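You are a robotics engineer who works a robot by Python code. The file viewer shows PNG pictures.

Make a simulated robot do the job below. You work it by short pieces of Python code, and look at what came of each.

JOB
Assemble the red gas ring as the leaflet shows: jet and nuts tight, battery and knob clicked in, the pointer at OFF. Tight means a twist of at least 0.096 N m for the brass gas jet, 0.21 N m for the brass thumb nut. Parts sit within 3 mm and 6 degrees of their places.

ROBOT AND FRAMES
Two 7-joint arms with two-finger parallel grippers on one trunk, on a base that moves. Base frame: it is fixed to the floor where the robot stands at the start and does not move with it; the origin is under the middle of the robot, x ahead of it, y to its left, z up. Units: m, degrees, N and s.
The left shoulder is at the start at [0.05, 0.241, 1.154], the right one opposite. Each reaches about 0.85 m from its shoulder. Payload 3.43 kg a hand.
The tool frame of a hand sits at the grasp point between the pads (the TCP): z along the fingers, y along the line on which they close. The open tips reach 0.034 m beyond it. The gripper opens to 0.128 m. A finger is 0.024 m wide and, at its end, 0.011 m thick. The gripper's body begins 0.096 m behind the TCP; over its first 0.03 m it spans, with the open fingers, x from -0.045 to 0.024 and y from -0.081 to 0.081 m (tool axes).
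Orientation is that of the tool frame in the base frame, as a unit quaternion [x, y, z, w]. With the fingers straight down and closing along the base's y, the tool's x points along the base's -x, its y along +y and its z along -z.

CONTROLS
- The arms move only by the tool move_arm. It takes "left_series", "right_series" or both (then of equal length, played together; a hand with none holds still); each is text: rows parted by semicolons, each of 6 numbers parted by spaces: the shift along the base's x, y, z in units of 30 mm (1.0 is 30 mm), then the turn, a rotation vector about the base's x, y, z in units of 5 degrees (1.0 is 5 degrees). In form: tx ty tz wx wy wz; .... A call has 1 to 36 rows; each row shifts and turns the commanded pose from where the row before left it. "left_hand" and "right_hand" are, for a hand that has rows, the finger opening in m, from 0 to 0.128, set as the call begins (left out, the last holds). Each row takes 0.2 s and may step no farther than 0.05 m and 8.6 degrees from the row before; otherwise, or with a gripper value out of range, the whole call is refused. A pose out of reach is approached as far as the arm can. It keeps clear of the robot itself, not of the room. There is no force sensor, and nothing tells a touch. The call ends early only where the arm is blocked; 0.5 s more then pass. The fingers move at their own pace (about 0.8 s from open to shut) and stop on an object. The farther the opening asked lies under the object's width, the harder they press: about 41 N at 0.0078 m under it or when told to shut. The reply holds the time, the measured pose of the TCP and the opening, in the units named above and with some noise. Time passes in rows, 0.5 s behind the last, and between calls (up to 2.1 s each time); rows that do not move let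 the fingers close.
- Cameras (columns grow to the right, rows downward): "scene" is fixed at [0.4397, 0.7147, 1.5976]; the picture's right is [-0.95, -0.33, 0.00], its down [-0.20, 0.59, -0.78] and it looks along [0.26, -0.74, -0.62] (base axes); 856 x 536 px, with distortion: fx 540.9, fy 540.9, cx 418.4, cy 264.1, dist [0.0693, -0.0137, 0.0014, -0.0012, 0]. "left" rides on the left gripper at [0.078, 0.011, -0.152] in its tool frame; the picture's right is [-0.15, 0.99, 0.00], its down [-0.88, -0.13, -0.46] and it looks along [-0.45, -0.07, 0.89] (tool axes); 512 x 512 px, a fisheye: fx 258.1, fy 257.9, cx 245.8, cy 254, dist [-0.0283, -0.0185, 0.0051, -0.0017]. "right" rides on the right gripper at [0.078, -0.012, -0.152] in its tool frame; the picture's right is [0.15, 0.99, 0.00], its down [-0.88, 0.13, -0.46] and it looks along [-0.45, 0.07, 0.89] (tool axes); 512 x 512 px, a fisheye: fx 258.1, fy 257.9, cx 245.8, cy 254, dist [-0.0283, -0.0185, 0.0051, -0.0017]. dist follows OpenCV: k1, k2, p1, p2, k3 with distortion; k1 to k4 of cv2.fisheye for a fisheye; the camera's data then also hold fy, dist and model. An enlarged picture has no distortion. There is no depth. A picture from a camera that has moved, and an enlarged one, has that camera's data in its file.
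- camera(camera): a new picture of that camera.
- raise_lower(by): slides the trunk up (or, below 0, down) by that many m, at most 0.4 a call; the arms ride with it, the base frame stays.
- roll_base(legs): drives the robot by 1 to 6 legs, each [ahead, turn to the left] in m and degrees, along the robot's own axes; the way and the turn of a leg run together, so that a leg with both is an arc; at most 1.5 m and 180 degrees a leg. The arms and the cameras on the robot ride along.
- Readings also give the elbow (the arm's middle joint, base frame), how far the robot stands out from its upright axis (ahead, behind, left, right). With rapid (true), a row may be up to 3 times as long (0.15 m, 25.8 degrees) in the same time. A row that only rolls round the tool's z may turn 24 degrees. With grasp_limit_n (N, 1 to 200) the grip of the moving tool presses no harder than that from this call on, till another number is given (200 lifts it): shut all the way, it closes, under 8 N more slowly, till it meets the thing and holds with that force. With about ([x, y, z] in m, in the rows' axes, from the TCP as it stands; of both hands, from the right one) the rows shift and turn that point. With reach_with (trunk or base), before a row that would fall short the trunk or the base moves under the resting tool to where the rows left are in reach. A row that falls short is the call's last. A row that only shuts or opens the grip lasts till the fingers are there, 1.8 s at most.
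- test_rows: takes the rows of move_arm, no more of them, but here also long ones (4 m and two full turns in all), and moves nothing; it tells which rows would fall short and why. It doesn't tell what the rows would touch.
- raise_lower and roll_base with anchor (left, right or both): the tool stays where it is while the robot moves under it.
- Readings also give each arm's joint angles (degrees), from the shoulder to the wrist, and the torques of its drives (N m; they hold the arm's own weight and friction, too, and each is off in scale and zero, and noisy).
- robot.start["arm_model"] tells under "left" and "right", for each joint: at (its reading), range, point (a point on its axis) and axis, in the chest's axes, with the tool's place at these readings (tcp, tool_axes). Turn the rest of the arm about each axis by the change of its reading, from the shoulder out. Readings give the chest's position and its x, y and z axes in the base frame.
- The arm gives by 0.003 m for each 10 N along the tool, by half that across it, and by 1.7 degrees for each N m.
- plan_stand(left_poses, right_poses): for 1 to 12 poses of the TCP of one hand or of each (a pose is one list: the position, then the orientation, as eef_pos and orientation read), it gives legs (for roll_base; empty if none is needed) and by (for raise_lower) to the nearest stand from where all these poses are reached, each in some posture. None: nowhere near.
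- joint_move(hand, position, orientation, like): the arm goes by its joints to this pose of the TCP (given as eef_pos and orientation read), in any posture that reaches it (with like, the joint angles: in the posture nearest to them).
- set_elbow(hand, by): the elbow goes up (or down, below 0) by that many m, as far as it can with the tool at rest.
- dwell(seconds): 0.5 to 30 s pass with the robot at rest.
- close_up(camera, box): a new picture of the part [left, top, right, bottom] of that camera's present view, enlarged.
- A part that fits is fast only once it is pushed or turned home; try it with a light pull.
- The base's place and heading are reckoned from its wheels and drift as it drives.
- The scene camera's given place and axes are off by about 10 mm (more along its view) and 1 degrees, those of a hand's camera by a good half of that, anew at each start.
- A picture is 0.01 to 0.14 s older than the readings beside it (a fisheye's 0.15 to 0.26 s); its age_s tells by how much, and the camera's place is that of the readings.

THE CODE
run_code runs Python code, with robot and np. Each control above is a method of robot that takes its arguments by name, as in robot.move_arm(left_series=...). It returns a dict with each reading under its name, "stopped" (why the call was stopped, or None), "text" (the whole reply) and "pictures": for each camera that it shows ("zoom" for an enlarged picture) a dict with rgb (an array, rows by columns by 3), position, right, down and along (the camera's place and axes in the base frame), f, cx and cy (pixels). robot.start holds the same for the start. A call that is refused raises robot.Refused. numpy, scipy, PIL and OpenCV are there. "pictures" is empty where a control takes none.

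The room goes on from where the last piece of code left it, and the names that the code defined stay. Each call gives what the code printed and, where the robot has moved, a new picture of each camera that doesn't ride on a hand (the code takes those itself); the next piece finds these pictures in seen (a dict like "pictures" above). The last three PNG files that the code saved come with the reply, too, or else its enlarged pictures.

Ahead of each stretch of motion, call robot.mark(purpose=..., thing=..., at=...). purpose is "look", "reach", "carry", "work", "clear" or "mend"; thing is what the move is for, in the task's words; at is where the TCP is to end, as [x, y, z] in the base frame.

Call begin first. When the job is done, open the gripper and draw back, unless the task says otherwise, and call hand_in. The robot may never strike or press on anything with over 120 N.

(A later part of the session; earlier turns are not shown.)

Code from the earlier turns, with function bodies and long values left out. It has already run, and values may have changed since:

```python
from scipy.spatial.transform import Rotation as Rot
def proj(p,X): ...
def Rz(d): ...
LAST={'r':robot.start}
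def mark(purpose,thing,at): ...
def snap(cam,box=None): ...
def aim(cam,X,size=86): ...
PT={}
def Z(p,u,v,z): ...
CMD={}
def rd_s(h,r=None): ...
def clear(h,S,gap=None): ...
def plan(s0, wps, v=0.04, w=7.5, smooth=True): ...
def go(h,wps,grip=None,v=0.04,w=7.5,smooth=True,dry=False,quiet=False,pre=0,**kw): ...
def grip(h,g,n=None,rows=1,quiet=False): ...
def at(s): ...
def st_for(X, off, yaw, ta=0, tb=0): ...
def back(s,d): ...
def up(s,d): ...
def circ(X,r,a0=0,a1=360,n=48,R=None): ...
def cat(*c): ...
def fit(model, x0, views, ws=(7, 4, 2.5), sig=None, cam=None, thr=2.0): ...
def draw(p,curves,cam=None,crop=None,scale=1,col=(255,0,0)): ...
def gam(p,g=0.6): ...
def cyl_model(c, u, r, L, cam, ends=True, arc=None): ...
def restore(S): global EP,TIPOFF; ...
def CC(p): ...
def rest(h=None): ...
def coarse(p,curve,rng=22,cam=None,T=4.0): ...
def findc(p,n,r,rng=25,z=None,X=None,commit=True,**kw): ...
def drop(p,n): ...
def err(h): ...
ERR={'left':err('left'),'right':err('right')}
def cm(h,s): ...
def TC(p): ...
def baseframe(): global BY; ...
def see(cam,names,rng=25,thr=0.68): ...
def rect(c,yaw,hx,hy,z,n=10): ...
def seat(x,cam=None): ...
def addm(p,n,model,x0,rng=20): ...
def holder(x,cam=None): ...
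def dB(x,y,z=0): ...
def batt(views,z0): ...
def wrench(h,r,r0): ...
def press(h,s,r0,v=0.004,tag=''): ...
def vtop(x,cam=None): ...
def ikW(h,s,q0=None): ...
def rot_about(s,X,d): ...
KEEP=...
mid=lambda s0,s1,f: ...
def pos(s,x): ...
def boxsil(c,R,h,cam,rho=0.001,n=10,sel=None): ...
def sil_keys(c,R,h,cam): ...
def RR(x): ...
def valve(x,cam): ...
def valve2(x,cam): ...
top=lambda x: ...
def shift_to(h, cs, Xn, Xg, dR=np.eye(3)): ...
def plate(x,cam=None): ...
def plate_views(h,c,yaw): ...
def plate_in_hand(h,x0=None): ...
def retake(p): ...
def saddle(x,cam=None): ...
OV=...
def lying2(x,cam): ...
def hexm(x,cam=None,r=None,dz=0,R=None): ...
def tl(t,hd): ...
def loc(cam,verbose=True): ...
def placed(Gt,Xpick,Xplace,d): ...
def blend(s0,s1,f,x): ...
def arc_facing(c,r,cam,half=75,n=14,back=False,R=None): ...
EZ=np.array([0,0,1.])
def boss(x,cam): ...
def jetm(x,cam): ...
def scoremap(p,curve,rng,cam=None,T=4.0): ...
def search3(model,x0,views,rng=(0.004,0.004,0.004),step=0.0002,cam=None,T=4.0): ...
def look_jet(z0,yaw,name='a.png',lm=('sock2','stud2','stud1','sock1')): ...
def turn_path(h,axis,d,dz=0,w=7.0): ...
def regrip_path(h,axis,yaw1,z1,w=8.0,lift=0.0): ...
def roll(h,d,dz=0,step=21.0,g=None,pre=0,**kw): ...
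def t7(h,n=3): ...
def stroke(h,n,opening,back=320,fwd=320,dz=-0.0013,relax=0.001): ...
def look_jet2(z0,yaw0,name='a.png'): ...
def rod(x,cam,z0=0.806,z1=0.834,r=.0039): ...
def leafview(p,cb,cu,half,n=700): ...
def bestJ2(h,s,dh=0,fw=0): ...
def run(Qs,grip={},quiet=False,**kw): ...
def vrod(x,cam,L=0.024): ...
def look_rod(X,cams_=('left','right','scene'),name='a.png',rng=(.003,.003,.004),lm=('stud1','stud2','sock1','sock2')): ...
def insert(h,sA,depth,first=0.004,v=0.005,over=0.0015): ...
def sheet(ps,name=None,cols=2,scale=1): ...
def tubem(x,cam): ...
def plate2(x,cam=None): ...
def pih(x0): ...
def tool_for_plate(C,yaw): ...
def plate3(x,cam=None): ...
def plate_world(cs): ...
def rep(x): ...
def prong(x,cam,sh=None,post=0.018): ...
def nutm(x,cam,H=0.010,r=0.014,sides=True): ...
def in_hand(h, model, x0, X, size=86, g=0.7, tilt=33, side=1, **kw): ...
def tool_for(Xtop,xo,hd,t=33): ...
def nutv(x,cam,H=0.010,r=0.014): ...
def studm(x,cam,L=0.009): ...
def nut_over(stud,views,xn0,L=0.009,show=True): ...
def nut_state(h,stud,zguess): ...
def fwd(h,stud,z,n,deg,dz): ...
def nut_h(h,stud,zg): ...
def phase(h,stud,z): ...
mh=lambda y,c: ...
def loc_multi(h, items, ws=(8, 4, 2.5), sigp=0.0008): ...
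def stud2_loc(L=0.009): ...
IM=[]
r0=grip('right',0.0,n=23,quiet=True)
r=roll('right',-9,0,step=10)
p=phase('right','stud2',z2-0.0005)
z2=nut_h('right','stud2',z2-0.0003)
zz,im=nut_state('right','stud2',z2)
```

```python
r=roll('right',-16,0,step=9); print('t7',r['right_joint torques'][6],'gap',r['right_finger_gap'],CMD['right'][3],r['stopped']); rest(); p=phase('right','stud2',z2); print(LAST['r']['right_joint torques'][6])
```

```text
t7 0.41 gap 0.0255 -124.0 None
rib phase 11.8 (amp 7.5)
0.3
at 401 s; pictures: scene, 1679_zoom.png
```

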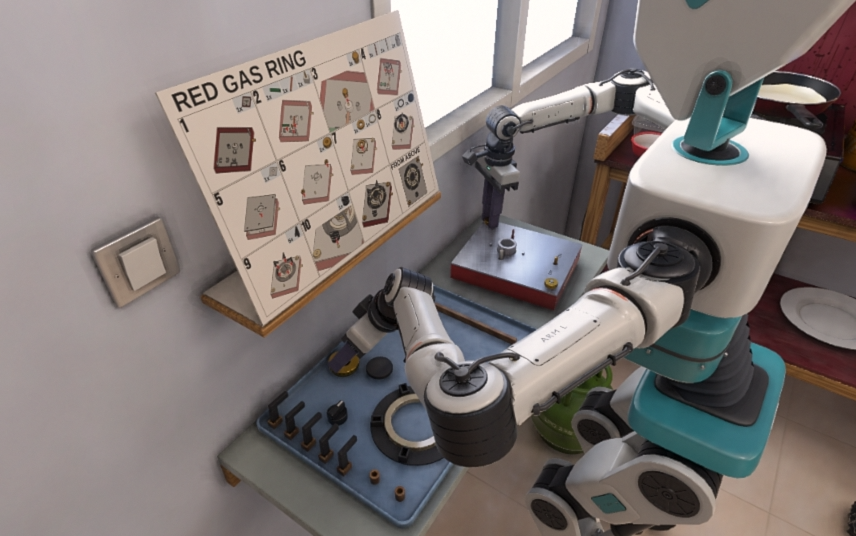

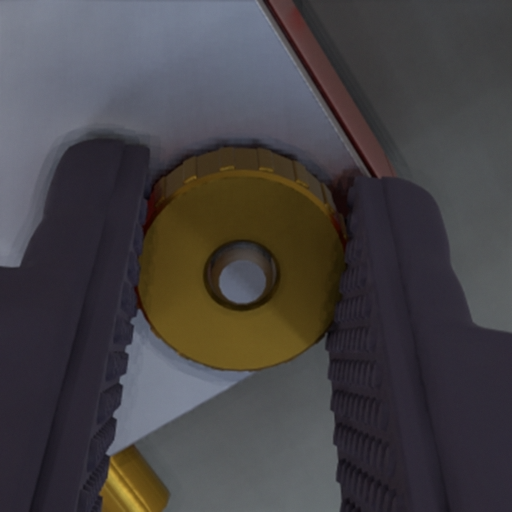

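```python
OV.clear(); o=see('left',['burner'],thr=0.6); loc('left'); OV.clear()
pb=gam(aim('left',PT['burner']-[0,0,.005],100),.6); pc=gam(aim('left',[0.716,0.253,0.795],130),.55); pk=gam(aim('left',[0.716,0.378,0.80],110),.55)
sb=gam(aim('scene',[0.75,0.27,0.795],90),.6); sk=gam(aim('scene',[0.716,0.378,0.80],90),.55)
sheet([pb,pc,pk],cols=3,scale=1.25); sheet([sb,sk],cols=2,scale=1.1)
sheet([snap('scene',[305,105,440,245])],cols=1,scale=2)
```

```text
0.98 [-1  6] burner 253.1 271.7 r 30.2 (32, 0.12)
left true-rd [-0.4  0.4 -0.4] true-cmd [-0.76 -1.21  0.5   0.04  0.36 -0.02] {'burner': 0.5}
at 401 s; pictures: v064.png, v065.png, v066.png
```

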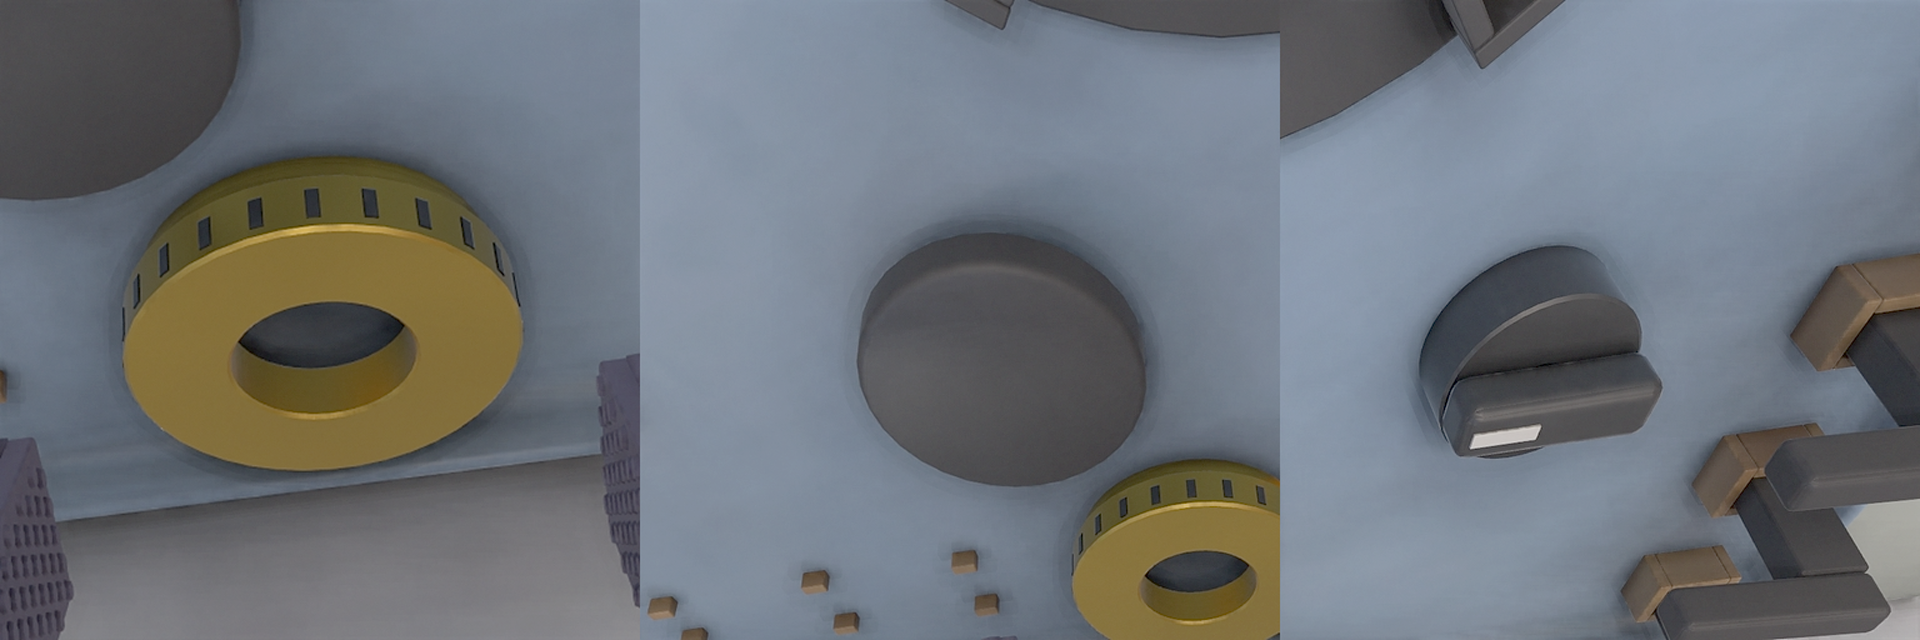

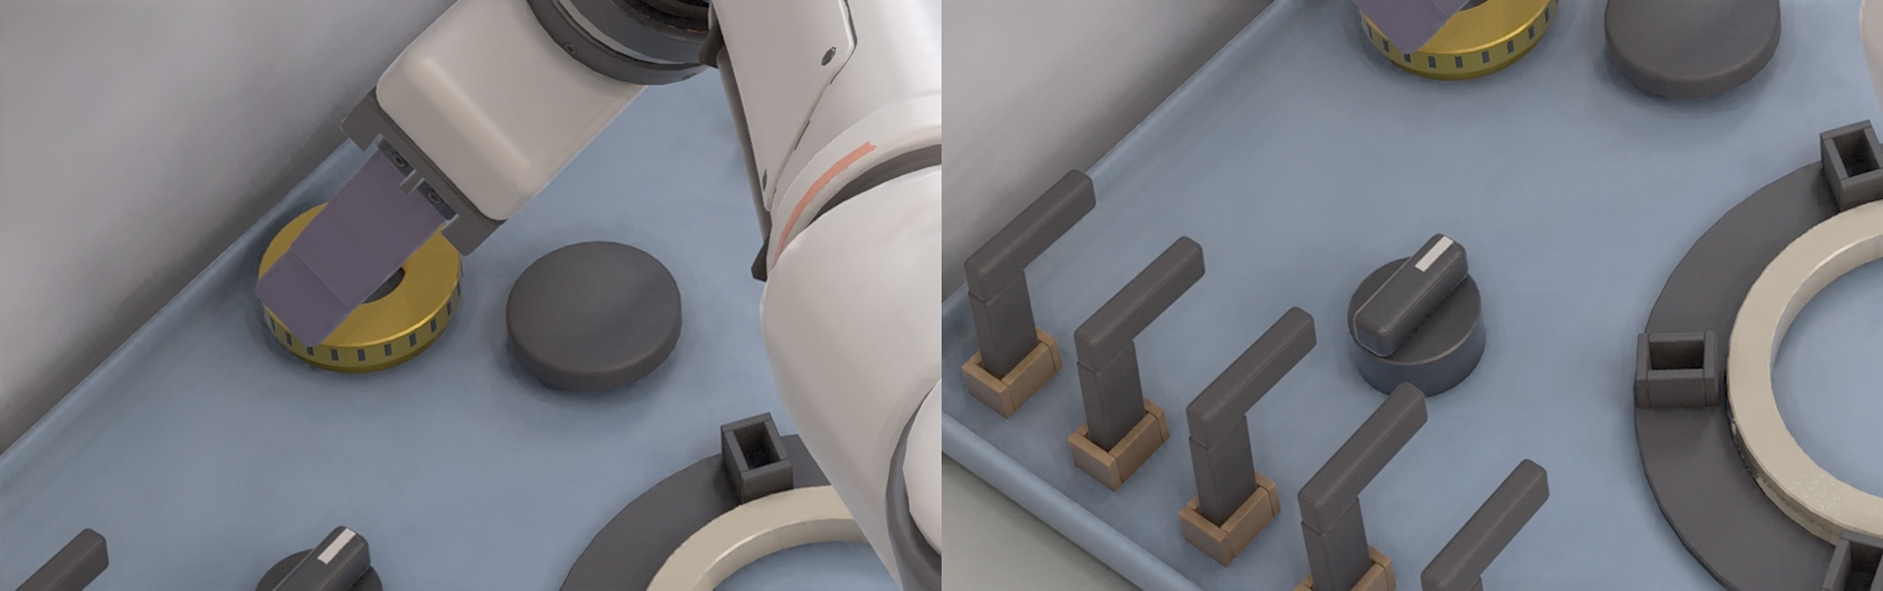

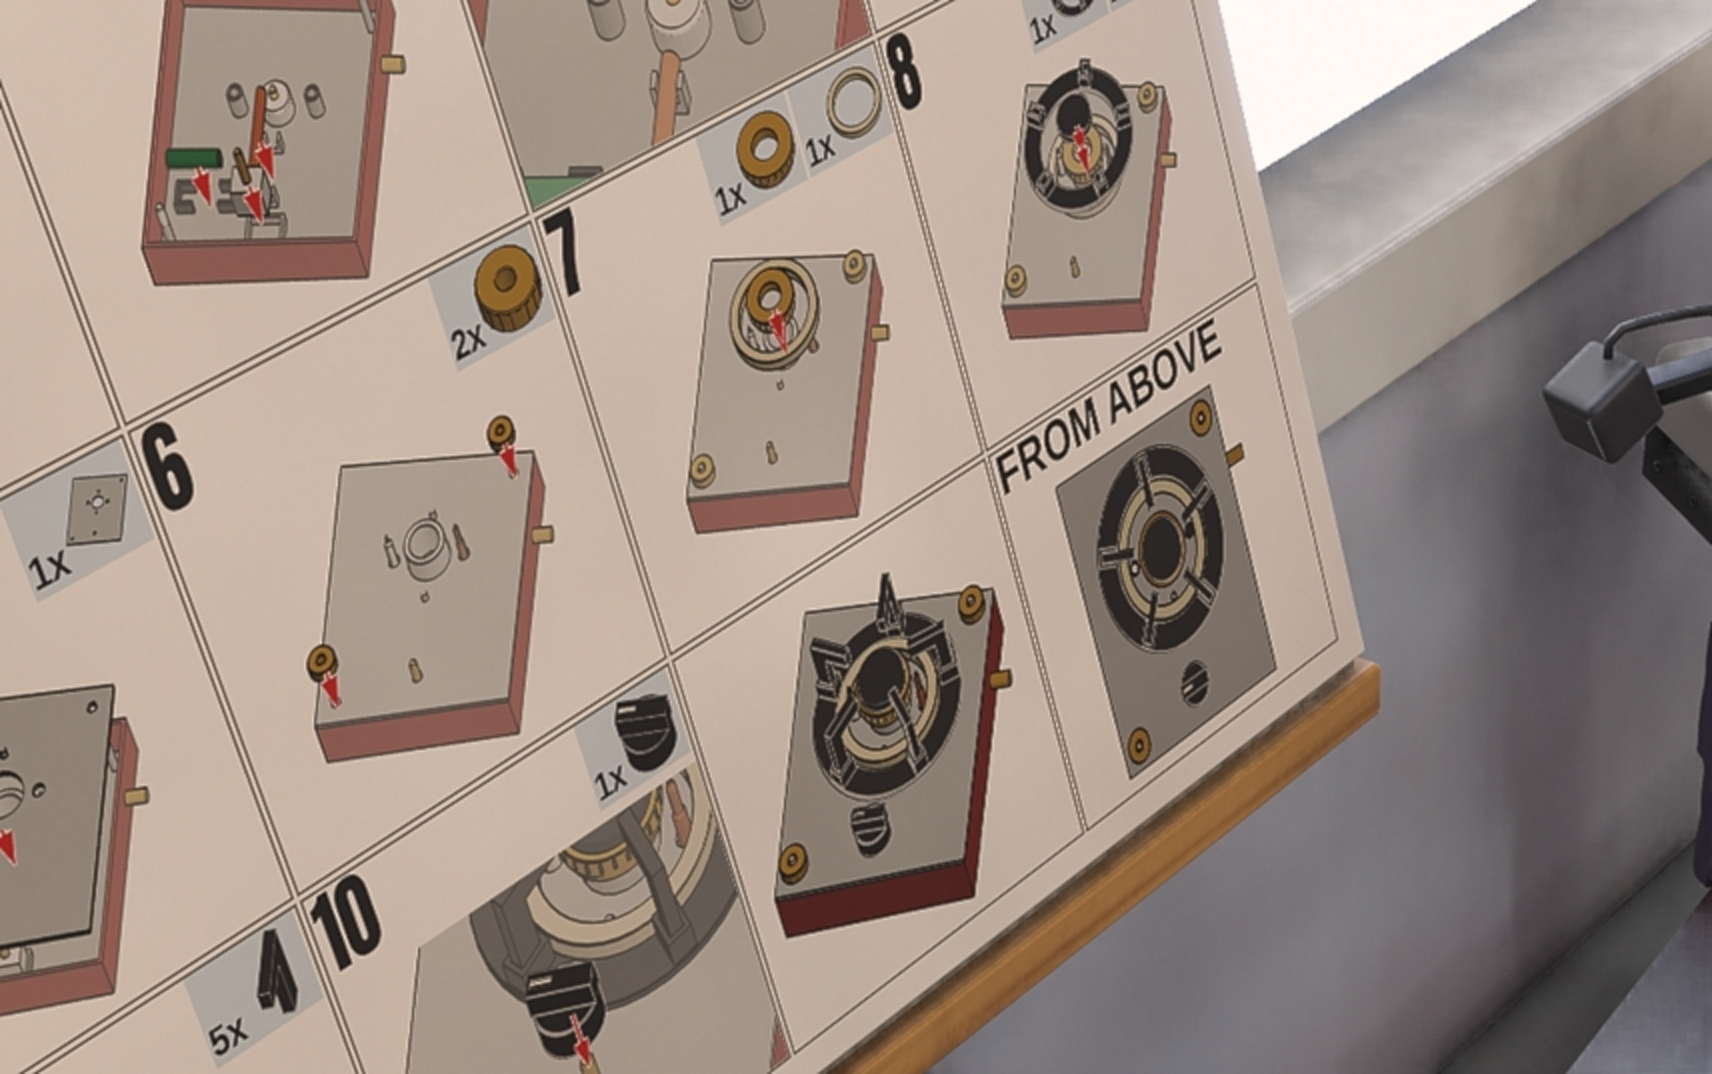

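```python
Gb=st_for(PT['burner']-[0,0,.0058],[0.0072,0,-0.002],0,33,0); sg=cm('left',Gb)
QL=plan(CMD['left'],[back(sg,0.012),(sg,0.005)],v=0.012); QL=np.vstack([QL[:1]]*8+[QL])
s0=CMD['right']; VP=np.array([0.645,-0.395,0.94,-268,0,16])
QR=plan(s0,[(s0+[-0.001,0,0.017,6,0,0],0.01),[0.715,-0.29,0.868,-118,4,2],[0.67,-0.34,0.90,-150,2,7],VP],v=0.025,w=8); QR=np.vstack([QR[:1]]*2+[QR])
print(len(QR),clear('right',QR[4:],0.04),clear('left',QL,0.072),ikW('right',VP,[100,50,-100,100,-85,85,130]))
for s in QR[3:14]: print(np.round(s,3),clear('right',[s],0.04))
```

```text
28 {'wall': 21, 'sill': 7} {'wall': 32, 'shelf': 31, 'table': 10} (array([101,  74, -93, 105, -71,  89, 118]), np.float64(0.0), array([ 0.38, -0.6 ,  1.16]))
[   0.751   -0.256    0.841 -123.307    3.       0.   ] {'wall': 20, 'sill': 5}
[   0.749   -0.257    0.849 -120.722    3.026    0.051] {'wall': 21, 'sill': 7}
[   0.743   -0.262    0.857 -118.507    3.198    0.396] {'wall': 27, 'sill': 16}
[   0.729   -0.276    0.863 -118.271    3.572    1.221] {'sill': 17}
[   0.714   -0.291    0.87  -120.637    3.756    2.254] {'sill': 31}
[   0.702   -0.304    0.877 -127.113    3.43     3.424] {}
[   0.691   -0.316    0.885 -134.869    2.946    4.636] {}
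[   0.68    -0.328    0.893 -142.625    2.464    5.842] {}
[   0.672   -0.339    0.899 -150.401    2.06     6.913] {}
[   0.668   -0.344    0.903 -158.226    1.861    7.627] {}
[   0.667   -0.347    0.905 -166.067    1.728    8.225] {'sill': 37}
at 401 s; pictures: none, as the robot has not moved
```

```python
mark('reach','brass burner ring',at(Gb))
r=run({'left':QL,'right':QR},{'right':0.04}); rest()
o=see('left',['burner'],thr=0.6); cs=loc('left'); OV.clear(); d=(cs-Gb)[:3]*1000; print('off',np.round(d,1))
o=see('right',['stud1','stud2','tube2','vs2'],thr=0.6); loc('right'); sheet(OV,cols=4); OV.clear()
sheet([gam(aim('left',PT['burner'],150),.7),snap('right',[156,150,356,350])],cols=2,scale=1.5)
```

```text
left t 407.3 stopped None 
 cmd [ 0.7899  0.2835  0.7961  0.     33.      0.    ] 
 rd  [ 0.79    0.283   0.7961 -0.0545 33.305  -0.1734] gap 0.0724 
 q [79.4, 71.7, -102.5, 111.6, -132.2, 49.5, -119.8] tq [9.99, 0.78, 6.51, 1.74, -0.47, -0.18, -0.04] elbow [0.4264 0.466  1.1278] chest z 1.1518
right t 407.3 stopped None 
 cmd [   0.645   -0.395    0.94  -268.       0.      16.   ] 
 rd  [   0.648    -0.3962    0.938  -267.8359   -0.0371   15.7658] gap 0.0403 
 q [95.4, 74.1, -88.2, 104.8, -72.8, 88.6, 117.3] tq [9.03, -1.13, 6.31, -0.59, -0.02, -0.02, -0.13] elbow [ 0.3748 -0.5974  1.1606] chest z 1.1518
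0.93 [ 1 -3] burner 258.8 255.5 r 29.98 (26, 0.11)
left true-rd [ 0.  -0.1  0.6] true-cmd [ 0.13 -0.62  0.66  0.11  0.33 -0.03] {'burner': 0.2}
off [0.9 0.6 0.2]
stud1 not seen 0.44
0.95 [2 4] stud2 281.9 257.4 r 3.01 (46, 0.04)
0.95 [1 2] tube2 273.3 240.0 r 21.99 (40, 0.14)
vs2 not seen 0.48
right true-rd [ 0.4 -0.6  0.1] true-cmd [ 3.48 -1.79 -2.13  0.29 -0.01  0.04] {'stud2': 1.3, 'tube2': 0.7}
at 408 s; pictures: scene, v067.png, v068.png
```

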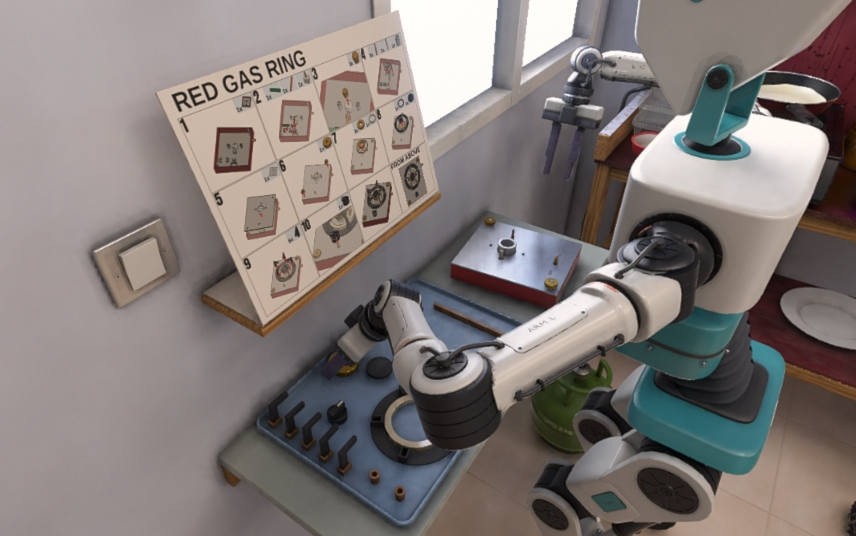

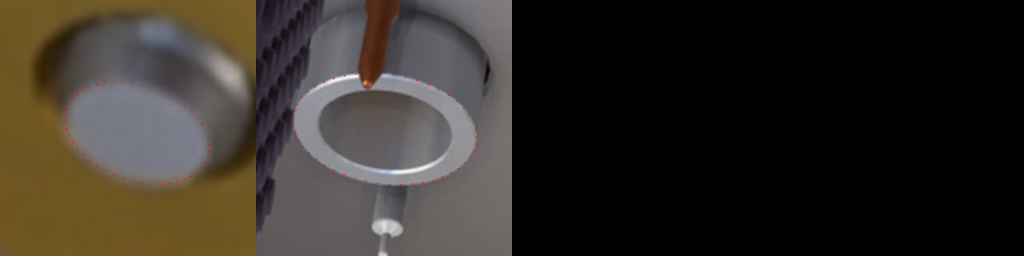

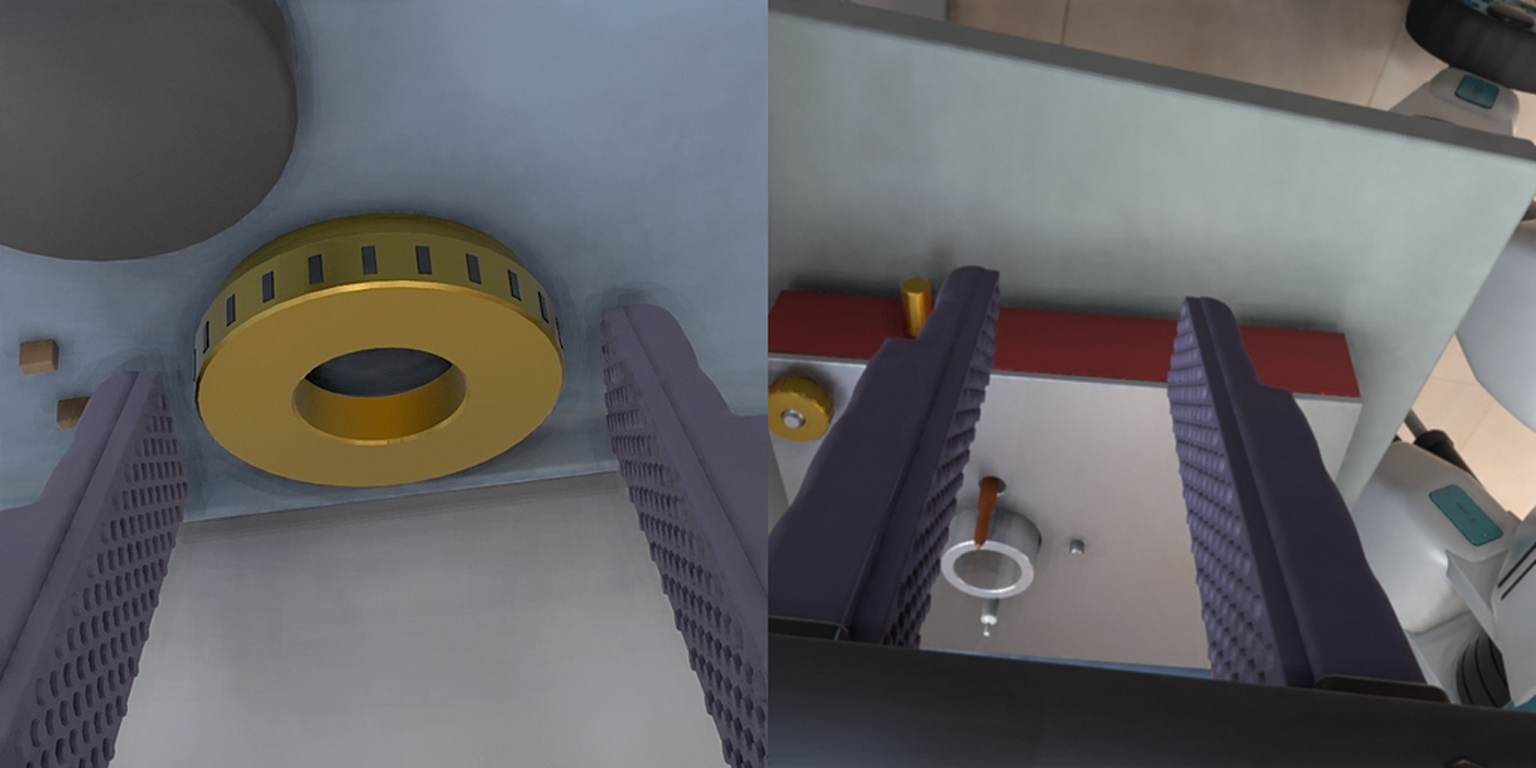

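```python
r0=grip('left',0.0,n=28); rest()
def burm(x,cam):
    R=Rot.from_rotvec(np.radians([x[3],x[4],0])).as_matrix(); c=np.array(x[:3]); u=R[:,2]
    return cat(arc_facing(c-u*0.0004,0.0297,cam,70,24,back=True,R=R),circ(c,0.0141,n=36,R=R),arc_facing(c-u*0.0148,0.0275,cam,35,14,R=R))
x0=np.r_[PT['burner']-cs[:3],0,0]; x0[1]=0
xb,p,cam=in_hand('left',burm,x0,PT['burner'],size=120,ws=(8,4,2.5),sig=[.0002,.002,.0002,3,3]); print(x0*1000,xb*[1000,1000,1000,1,1],fit.info)
i0=draw(p,burm(xb,cam(p)),cam=cam); xb0=xb.copy()
HD=-55; xb_=x0[:3].copy()
ERR['left'][:3]=[-0.0005,-0.001,0.0005]
sN=tool_for(PT['tube2']+[0,0,0.0155+0.020],xb_,HD); print(sN)
s0=CMD['left']
wl=[(up(s0,0.008)+[-0.002,0,0,0,0,0],0.008),(np.r_[0.765,0.272,0.84,s0[3:]],0.022),np.r_[0.72,0.15,0.885,-18,tl(33,-18)],np.r_[0.68,-0.04,0.905,-43,tl(33,-43)],np.r_[0.671,-0.165,0.902,HD,tl(33,HD)],(cm('left',sN),0.014)]
QL=go('left',wl,v=0.032,dry=True); print(clear('left',QL[4:],0.06))
sheet([i0],cols=1)
```

```text
left t 409.6 stopped None 
 cmd [ 0.7899  0.2835  0.7961  0.     33.      0.    ] 
 rd  [ 0.7893  0.2848  0.7978  0.0641 33.3234 -0.2542] gap 0.0593 
 q [79.4, 71.9, -102.5, 111.4, -131.9, 49.1, -120.2] tq [9.6, 1.22, 6.14, 1.84, -0.45, -0.15, -0.01] elbow [0.4256 0.4656 1.1284] chest z 1.1518
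[-8.0141  0.      3.3946  0.      0.    ] [-8.0522 -0.0924  3.4958  0.1688 -0.5787] (60, 0.28)
[  0.6702  -0.188    0.8854 -55.      18.928  -27.032 ]
rows 22 clear {'wall': 32, 'shelf': 29, 'table': 10} every row is in reach
{'shelf': 33}
at 410 s; pictures: scene, v069.png
```

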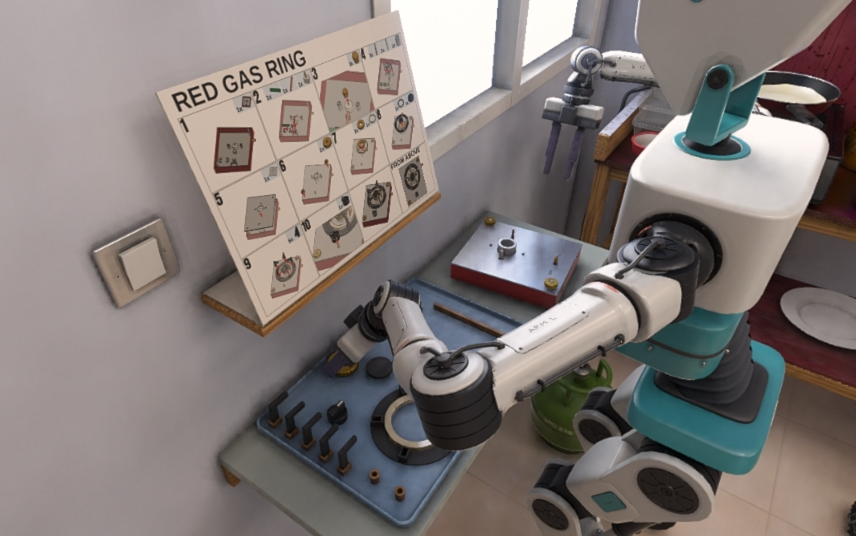

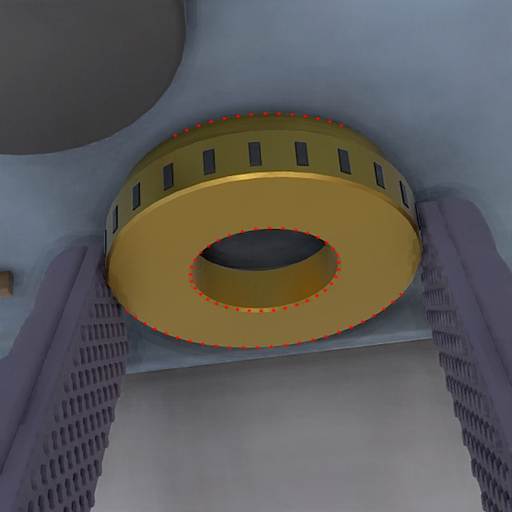

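```python
mark('carry','brass burner ring',at(sN))
r=go('left',[(up(s0,0.008)+[-0.002,0,0,0,0,0],0.008),(np.r_[0.778,0.279,0.822,s0[3:]],0.018)],quiet=True); r=rest(); print(wrench('left',r,r0),r['left_finger_gap'])
xb,p,cam=in_hand('left',burm,xb0,rd_s('left')[:3]+xb_,size=120,ws=(12,6,2.5),sig=[.0005,.002,.0005,5,5]); print(xb*[1000,1000,1000,1,1],fit.info)
ims=[draw(p,burm(xb,cam(p)),cam=cam)]
if np.abs(xb[3:]-xb0[3:]).max()<3 and fit.info[0]>45:
    QL=plan(CMD['left'],[np.r_[0.76,0.262,0.848,-2,tl(33,-2)]]+wl[2:],v=0.03)
    r=run({'left':QL,'right':np.array([CMD['right']]*2)},{'right':0.125}); rest()
    xb,p,cam=in_hand('left',burm,xb,rd_s('left')[:3]+Rz(HD)@xb_,size=120,ws=(12,6,2.5),sig=[.0005,.002,.0005,5,5]); print(xb*[1000,1000,1000,1,1],fit.info)
    ims+=[draw(p,burm(xb,cam(p)),cam=cam),gam(aim('left',PT['tube2'],150),.7),gam(aim('right',PT['tube2']+[0,0,.01],86),.7)]
sheet(ims,cols=2,scale=1.3)
```

```text
[ 1.4 -0.7 -0.3] 0.0593
[-8.2841 -0.0569  3.6741  0.2233 -0.4565] (55, 0.14)
left t 416.5 stopped None 
 cmd [  0.6707  -0.187    0.8849 -55.      18.928  -27.032 ] 
 rd  [  0.6701  -0.1874   0.8858 -54.8038  19.0188 -27.2393] gap 0.0593 
 q [87.6, 15.2, -94.9, 111.4, -119.4, 62.6, -129.2] tq [13.44, -0.63, 7.3, 0.99, -0.49, -0.51, -0.02] elbow [0.6085 0.2347 1.1364] chest z 1.1486
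right t 416.5 stopped None 
 cmd [   0.645   -0.395    0.94  -268.       0.      16.   ] 
 rd  [   0.6478   -0.3963    0.9377 -267.7635   -0.0026   16.028 ] gap 0.1246 
 q [99.7, 74.0, -92.7, 104.7, -71.8, 88.1, 116.9] tq [9.18, -0.84, 6.83, -0.35, 0.14, -0.15, -0.09] elbow [ 0.377  -0.5975  1.1684] chest z 1.1486
[-8.509  -0.0034  3.8518  0.2141 -0.399 ] (62, 0.17)
at 417 s; pictures: scene, v070.png
```

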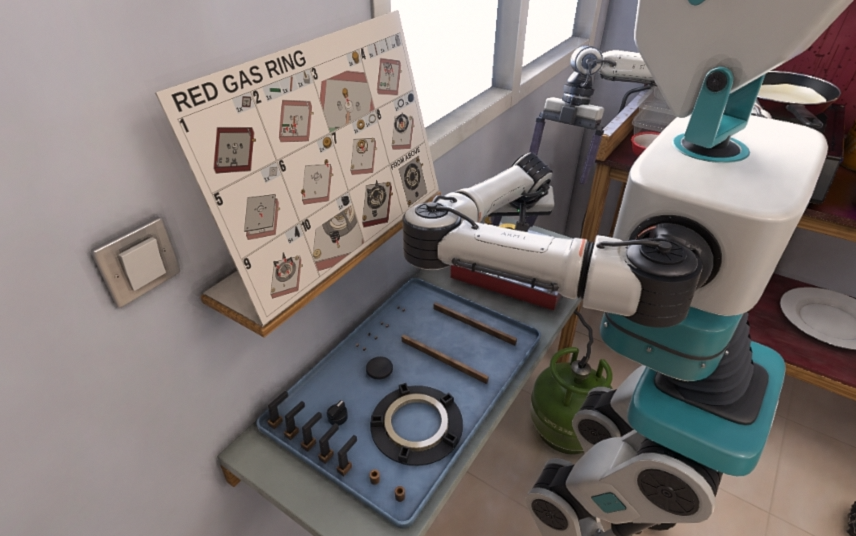

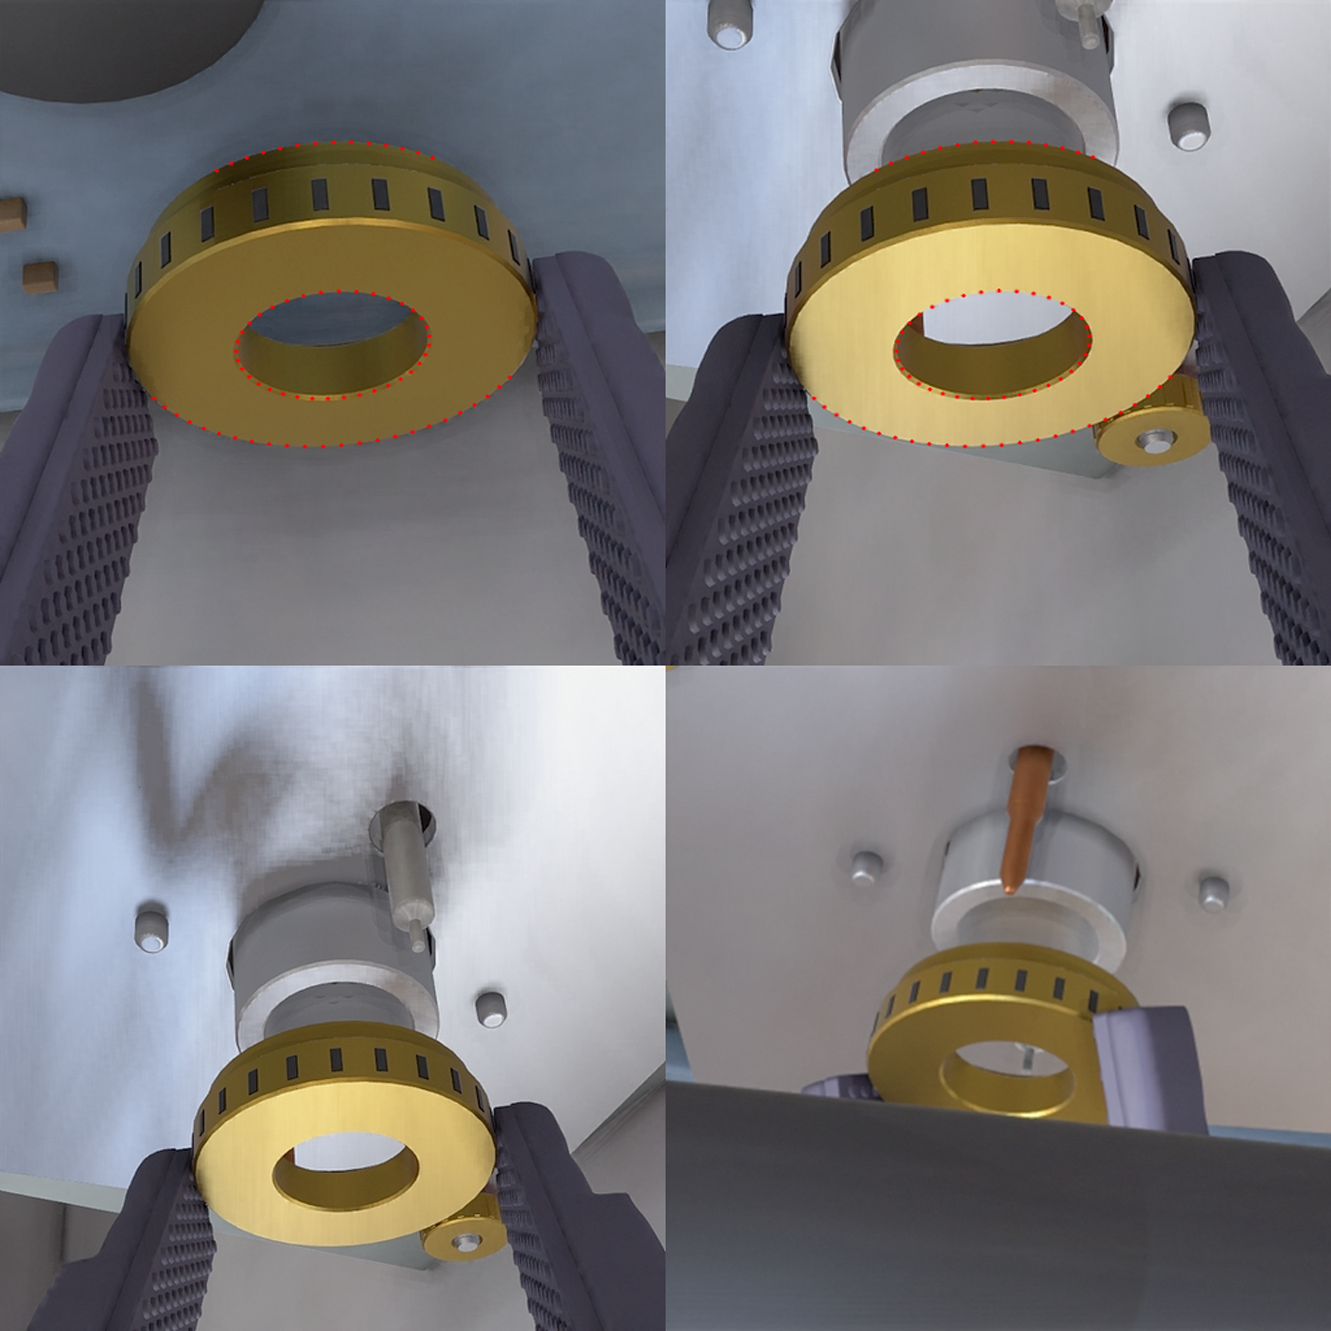

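```python
def over(refm,Xref,partm,x0,views,sig,rng=(.003,.003,.003),crop=1.9,show=True,ws=(4,2.5,2)):
    vs=[]; Xref=np.array(Xref,float)
    for p in views:
        c=CC(p); d,sc=coarse(p,refm(Xref,c),20); X=Z(p,*(proj(c,Xref)[0]+d),Xref[2])
        y=fit(lambda y,c:refm(np.r_[y,Xref[2]],c),X[:2],[p],ws=(3,2),sig=[.003]*2); print(p['cam'],'ref off',np.round((y-Xref[:2])*1000,1),round(sc,2),fit.info)
        q=dict(p); q['shift']=np.r_[Xref[:2]-y,0]; vs.append(q)
    def cam(p):
        c=CC(p); c['position']=c['position']+p['shift']; return c
    x=search3(partm,x0,vs,rng=rng,cam=cam,step=0.0003)
    x=fit(partm,x,vs,ws=ws,cam=cam,sig=sig); print('part - ref',np.round((x[:3]-Xref)*1000,1),x[3:].round(1),fit.info,search3.score)
    if show:
        ims=[]
        for p in vs:
            cv=cat(partm(x,cam(p)),refm(Xref,cam(p))); ims.append(draw(p,cv,cam=cam,crop=int(np.ptp(proj(cam(p),cv[0]),axis=0).max()*crop)))
        sheet(ims,cols=len(vs),scale=1.3)
    return x
tubet=lambda X,c:cat(arc_facing(X,0.0217,c,85,40),arc_facing(X,0.0163,c,60,20))
see('left',['stud2'],thr=0.6); csL=loc('left'); see('right',['stud2'],thr=0.6); loc('right'); OV.clear()
a=gam(aim('left',PT['tube2']+[0,0,.015],140),.7); b=gam(aim('right',PT['tube2']+[0,0,.01],86),.7)
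xB=over(tubet,PT['tube2'],burm,np.r_[csL[:3]+Rz(HD)@xb_,0,0],[a,b],[.003]*3+[2,2],crop=1.3); print(Rz(-HD)@(xB[:3]-csL[:3]))
```

```text
0.85 [2 7] stud2 249.1 261.7 r 2.98 (44, 0.06)
left true-rd [-0.3 -0.  -0.7] true-cmd [-0.9  -0.36  0.16  0.09  0.1  -0.4 ] {'stud2': 0.8}
0.96 [2 3] stud2 280.5 257.7 r 3.02 (49, 0.06)
right true-rd [ 0.5 -0.5  0. ] true-cmd [ 3.41 -1.83 -2.32  0.29 -0.05  0.03] {'stud2': 0.7}
left ref off [0.8 1. ] 0.94 (36, 0.48)
right ref off [-0.2  0.8] 0.78 (37, 0.38)
part - ref [-0.6 -0.5 35. ] [-1.  -0.2] (95, 0.38) 0.75
[-0.0072 -0.0009  0.0032]
at 417 s; pictures: v071.png
```

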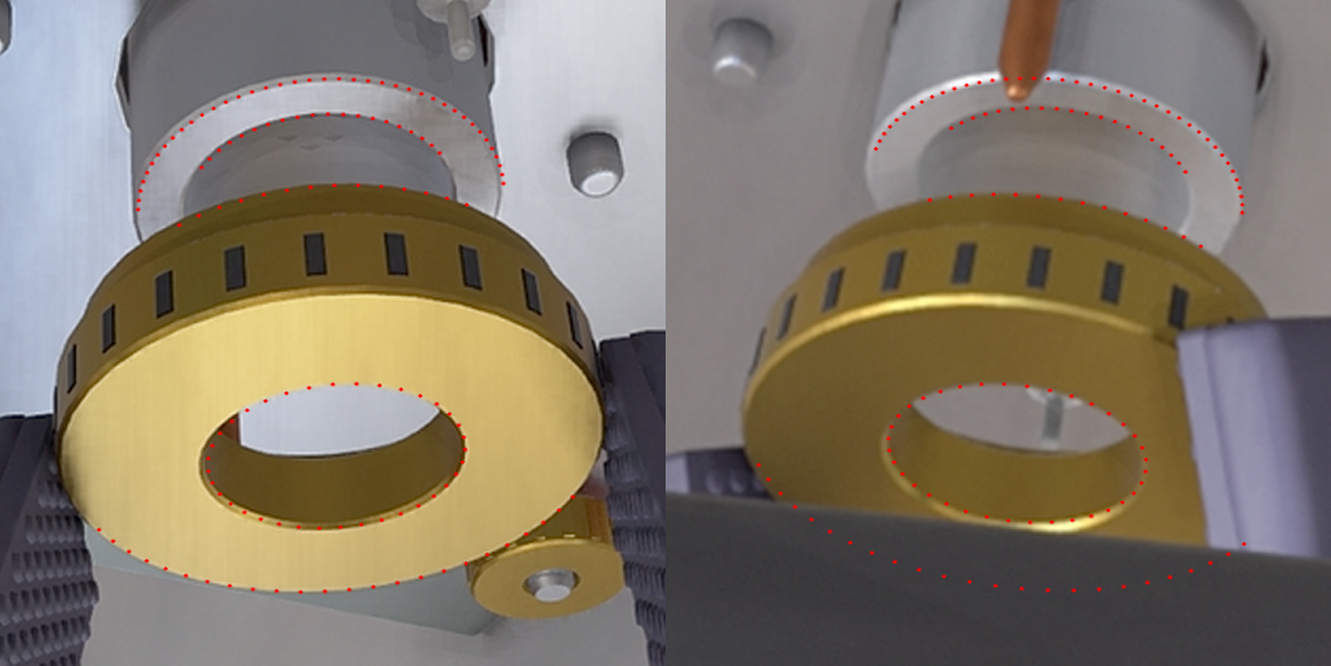

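```python
r0=LAST['r']
s=CMD['left']+[0.0006,0.0005,-0.0172,0,0,0]
mark('carry','brass burner ring',at(up(s,-0.008)))
r=go('left',[s],v=0.006,quiet=True); r=rest(); print(wrench('left',r,r0))
see('left',['stud2'],thr=0.6); csL=loc('left'); see('right',['stud2'],thr=0.6); loc('right'); OV.clear()
tubeb=lambda X,c:cat(cyl_model(X-[0,0,0.0135],EZ,0.022,0.010,c),arc_facing(X-[0,0,0.0205],0.023,c,60,20))
a=gam(aim('left',PT['tube2']+[0,0,.005],140),.7); b=gam(aim('right',PT['tube2']+[0,0,.005],86),.7)
print('by the hand',np.round((csL[:3]+Rz(HD)@xb_-PT['tube2'])*1000,1))
xB=fit(burm,np.r_[csL[:3]+Rz(HD)@xb_,0,0],[a,b],ws=(8,4,2.5),sig=[.003]*3+[2,2]); print(np.round((xB[:3]-PT['tube2'])*1000,1),xB[3:],fit.info)
sheet([draw(p,cat(burm(xB,CC(p)),tubeb(PT['tube2'],CC(p)))) for p in(a,b)],cols=2,scale=1.4)
```

```text
[-1.2  1.4  2.4]
0.81 [ 2 11] stud2 250.2 262.5 r 3.0 (46, 0.06)
left true-rd [-0.2  0.3 -1.5] true-cmd [-1.5  -0.33  0.33  0.11  0.14 -0.31] {'stud2': 1.1}
0.97 [3 3] stud2 280.6 257.6 r 3.01 (48, 0.05)
right true-rd [ 0.5 -0.5  0. ] true-cmd [ 3.42 -1.82 -2.3   0.3  -0.05  0.03] {'stud2': 0.7}
by the hand [-0.4  1.2 18.1]
[-0.3  1.  18.1] [-0.6642 -0.7046] (103, 0.28)
at 419 s; pictures: scene, v072.png
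```

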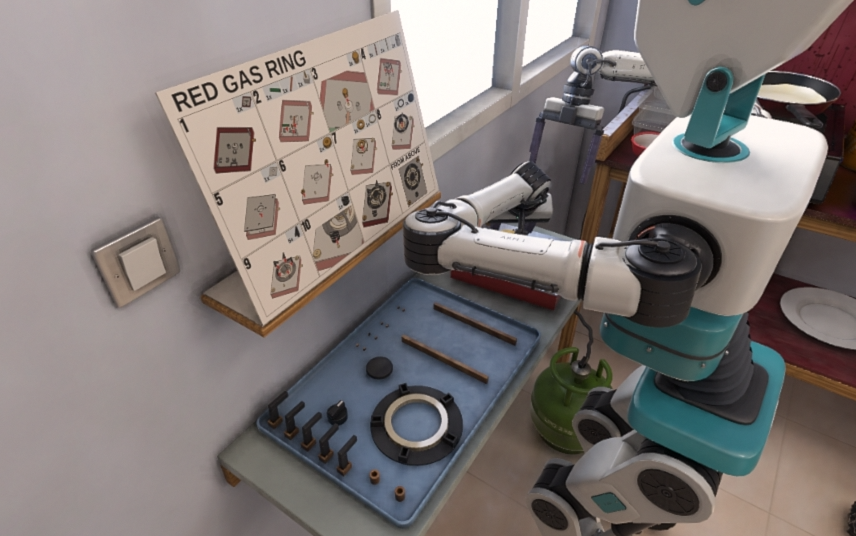

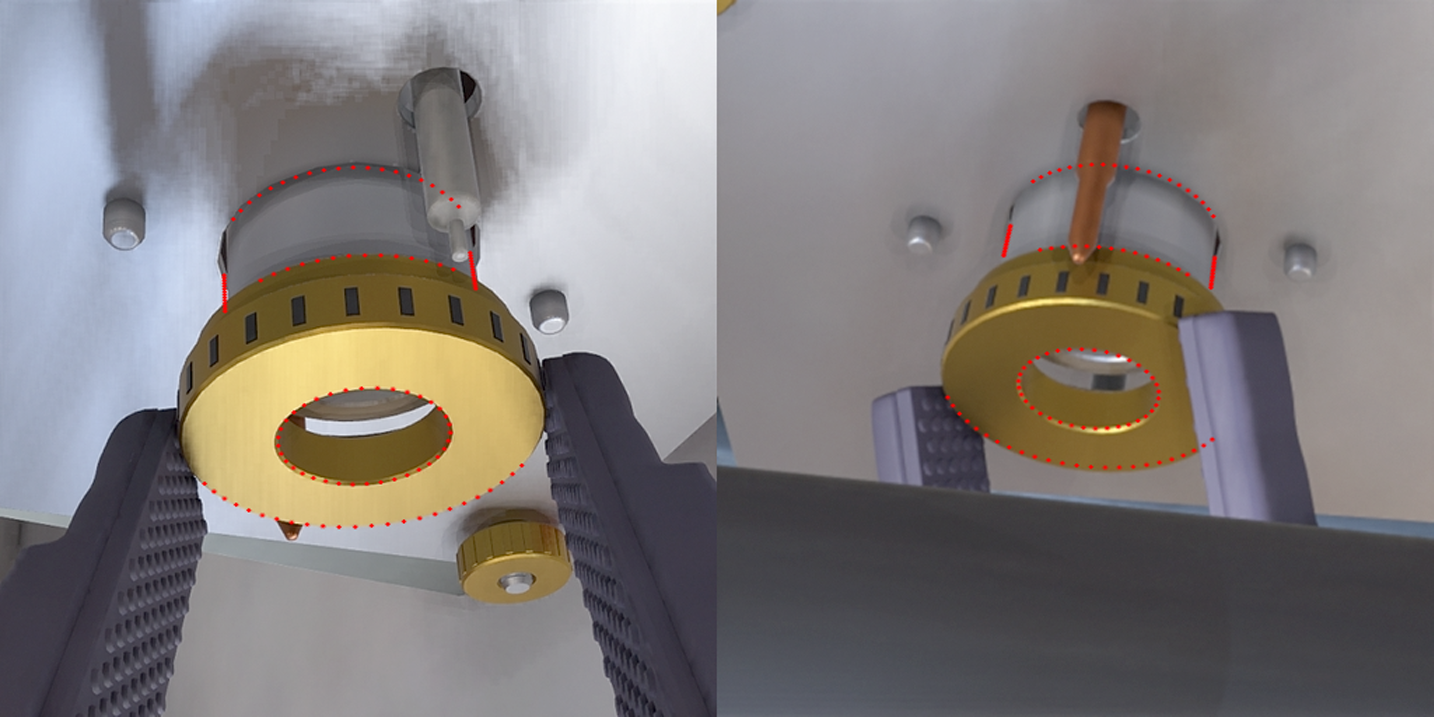

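```python
r0=LAST['r']
s=CMD['left']+[0.0006,-0.0002,-0.001,0,0,0]
r=go('left',[(s,0.001),(up(s,-0.0083),0.002)],quiet=True); r=rest(); print(wrench('left',r,r0),np.round((rd_s('left')-CMD['left'])*1000,1)[:3])
see('left',['stud2'],thr=0.6); csL=loc('left'); see('right',['stud2'],thr=0.6); loc('right'); OV.clear()
a=gam(aim('left',PT['tube2']+[0,0,.005],140),.7); b=gam(aim('right',PT['tube2']+[0,0,.005],86),.7)
xB=fit(burm,np.r_[csL[:3]+Rz(HD)@xb_,0,0],[a,b],ws=(8,4,2.5),sig=[.003]*3+[4,4]); print(np.round((xB[:3]-PT['tube2'])*1000,1),xB[3:],fit.info)
sheet([draw(p,burm(xB,CC(p))) for p in(a,b)],cols=2,scale=1.4)
```

```text
[ 1.1 -1.1 -3.1] [-0.7 -1.2  1.9]
0.82 [-3  6] stud2 240.4 253.7 r 2.98 (48, 0.08)
left true-rd [ 0.6  0.7 -0.6] true-cmd [-0.08 -0.37  1.23  0.19  0.15 -0.45] {'stud2': 0.8}
0.97 [3 3] stud2 280.3 257.5 r 3.0 (46, 0.05)
right true-rd [ 0.5 -0.5 -0. ] true-cmd [ 3.32 -1.79 -2.25  0.3  -0.04  0.03] {'stud2': 0.8}
[2.  0.8 9.5] [ 0.0582 -1.157 ] (92, 0.29)
at 421 s; pictures: scene, v073.png
```

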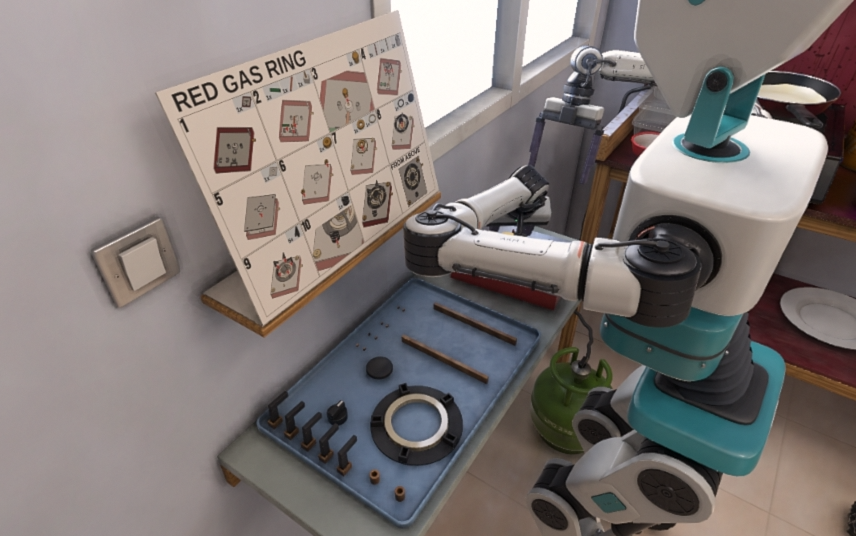

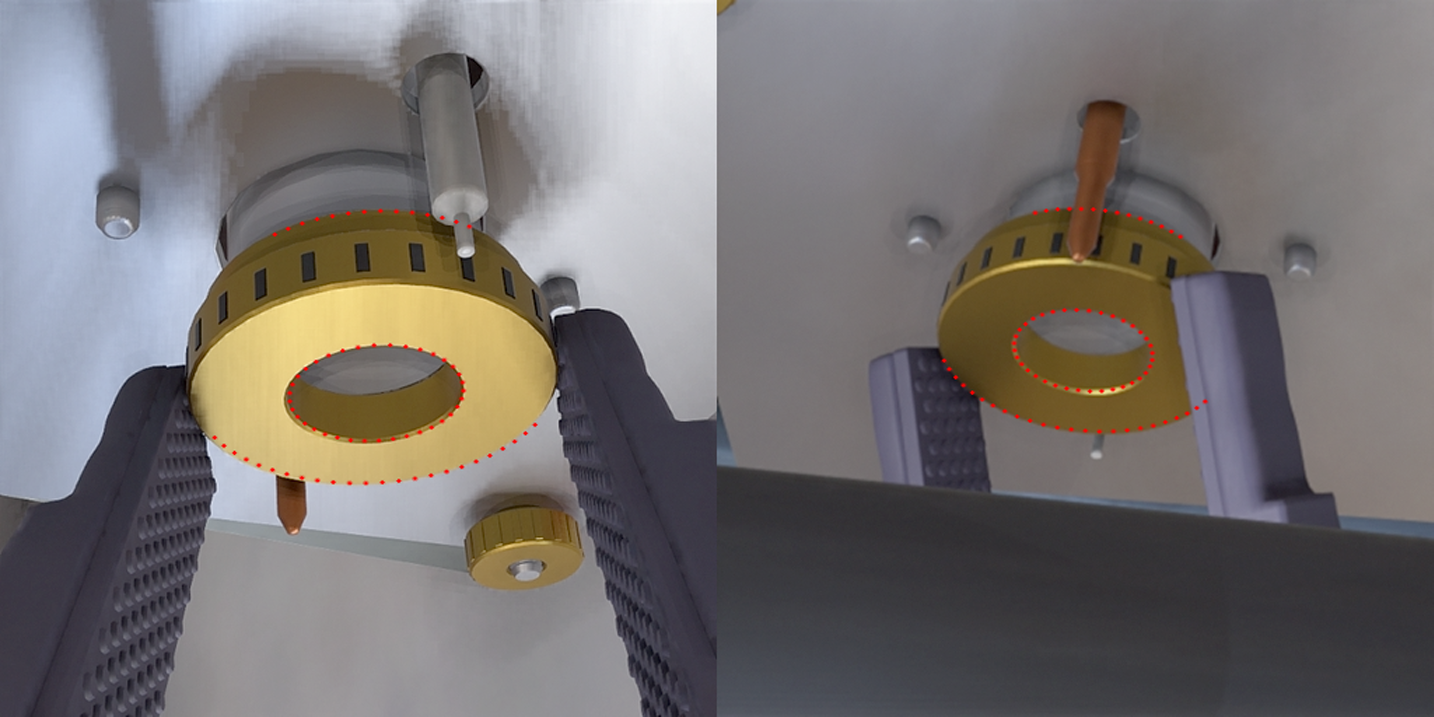

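```python
R1=gam(aim('scene',[0.589,0.312,0.79],110),.6); KEEP['R1']=R1
sheet([R1],cols=1,scale=2)
print(type(KEEP['ring']),KEEP['ring']['cam'] if isinstance(KEEP['ring'],dict) else len(KEEP['ring']))
k=KEEP['ring']; sheet([gam(k,.6)] if isinstance(k,dict) else [gam(q,.6) for q in k],cols=2,scale=1.5)
```

```text
<class 'dict'> left
at 421 s; pictures: v074.png, v075.png
```

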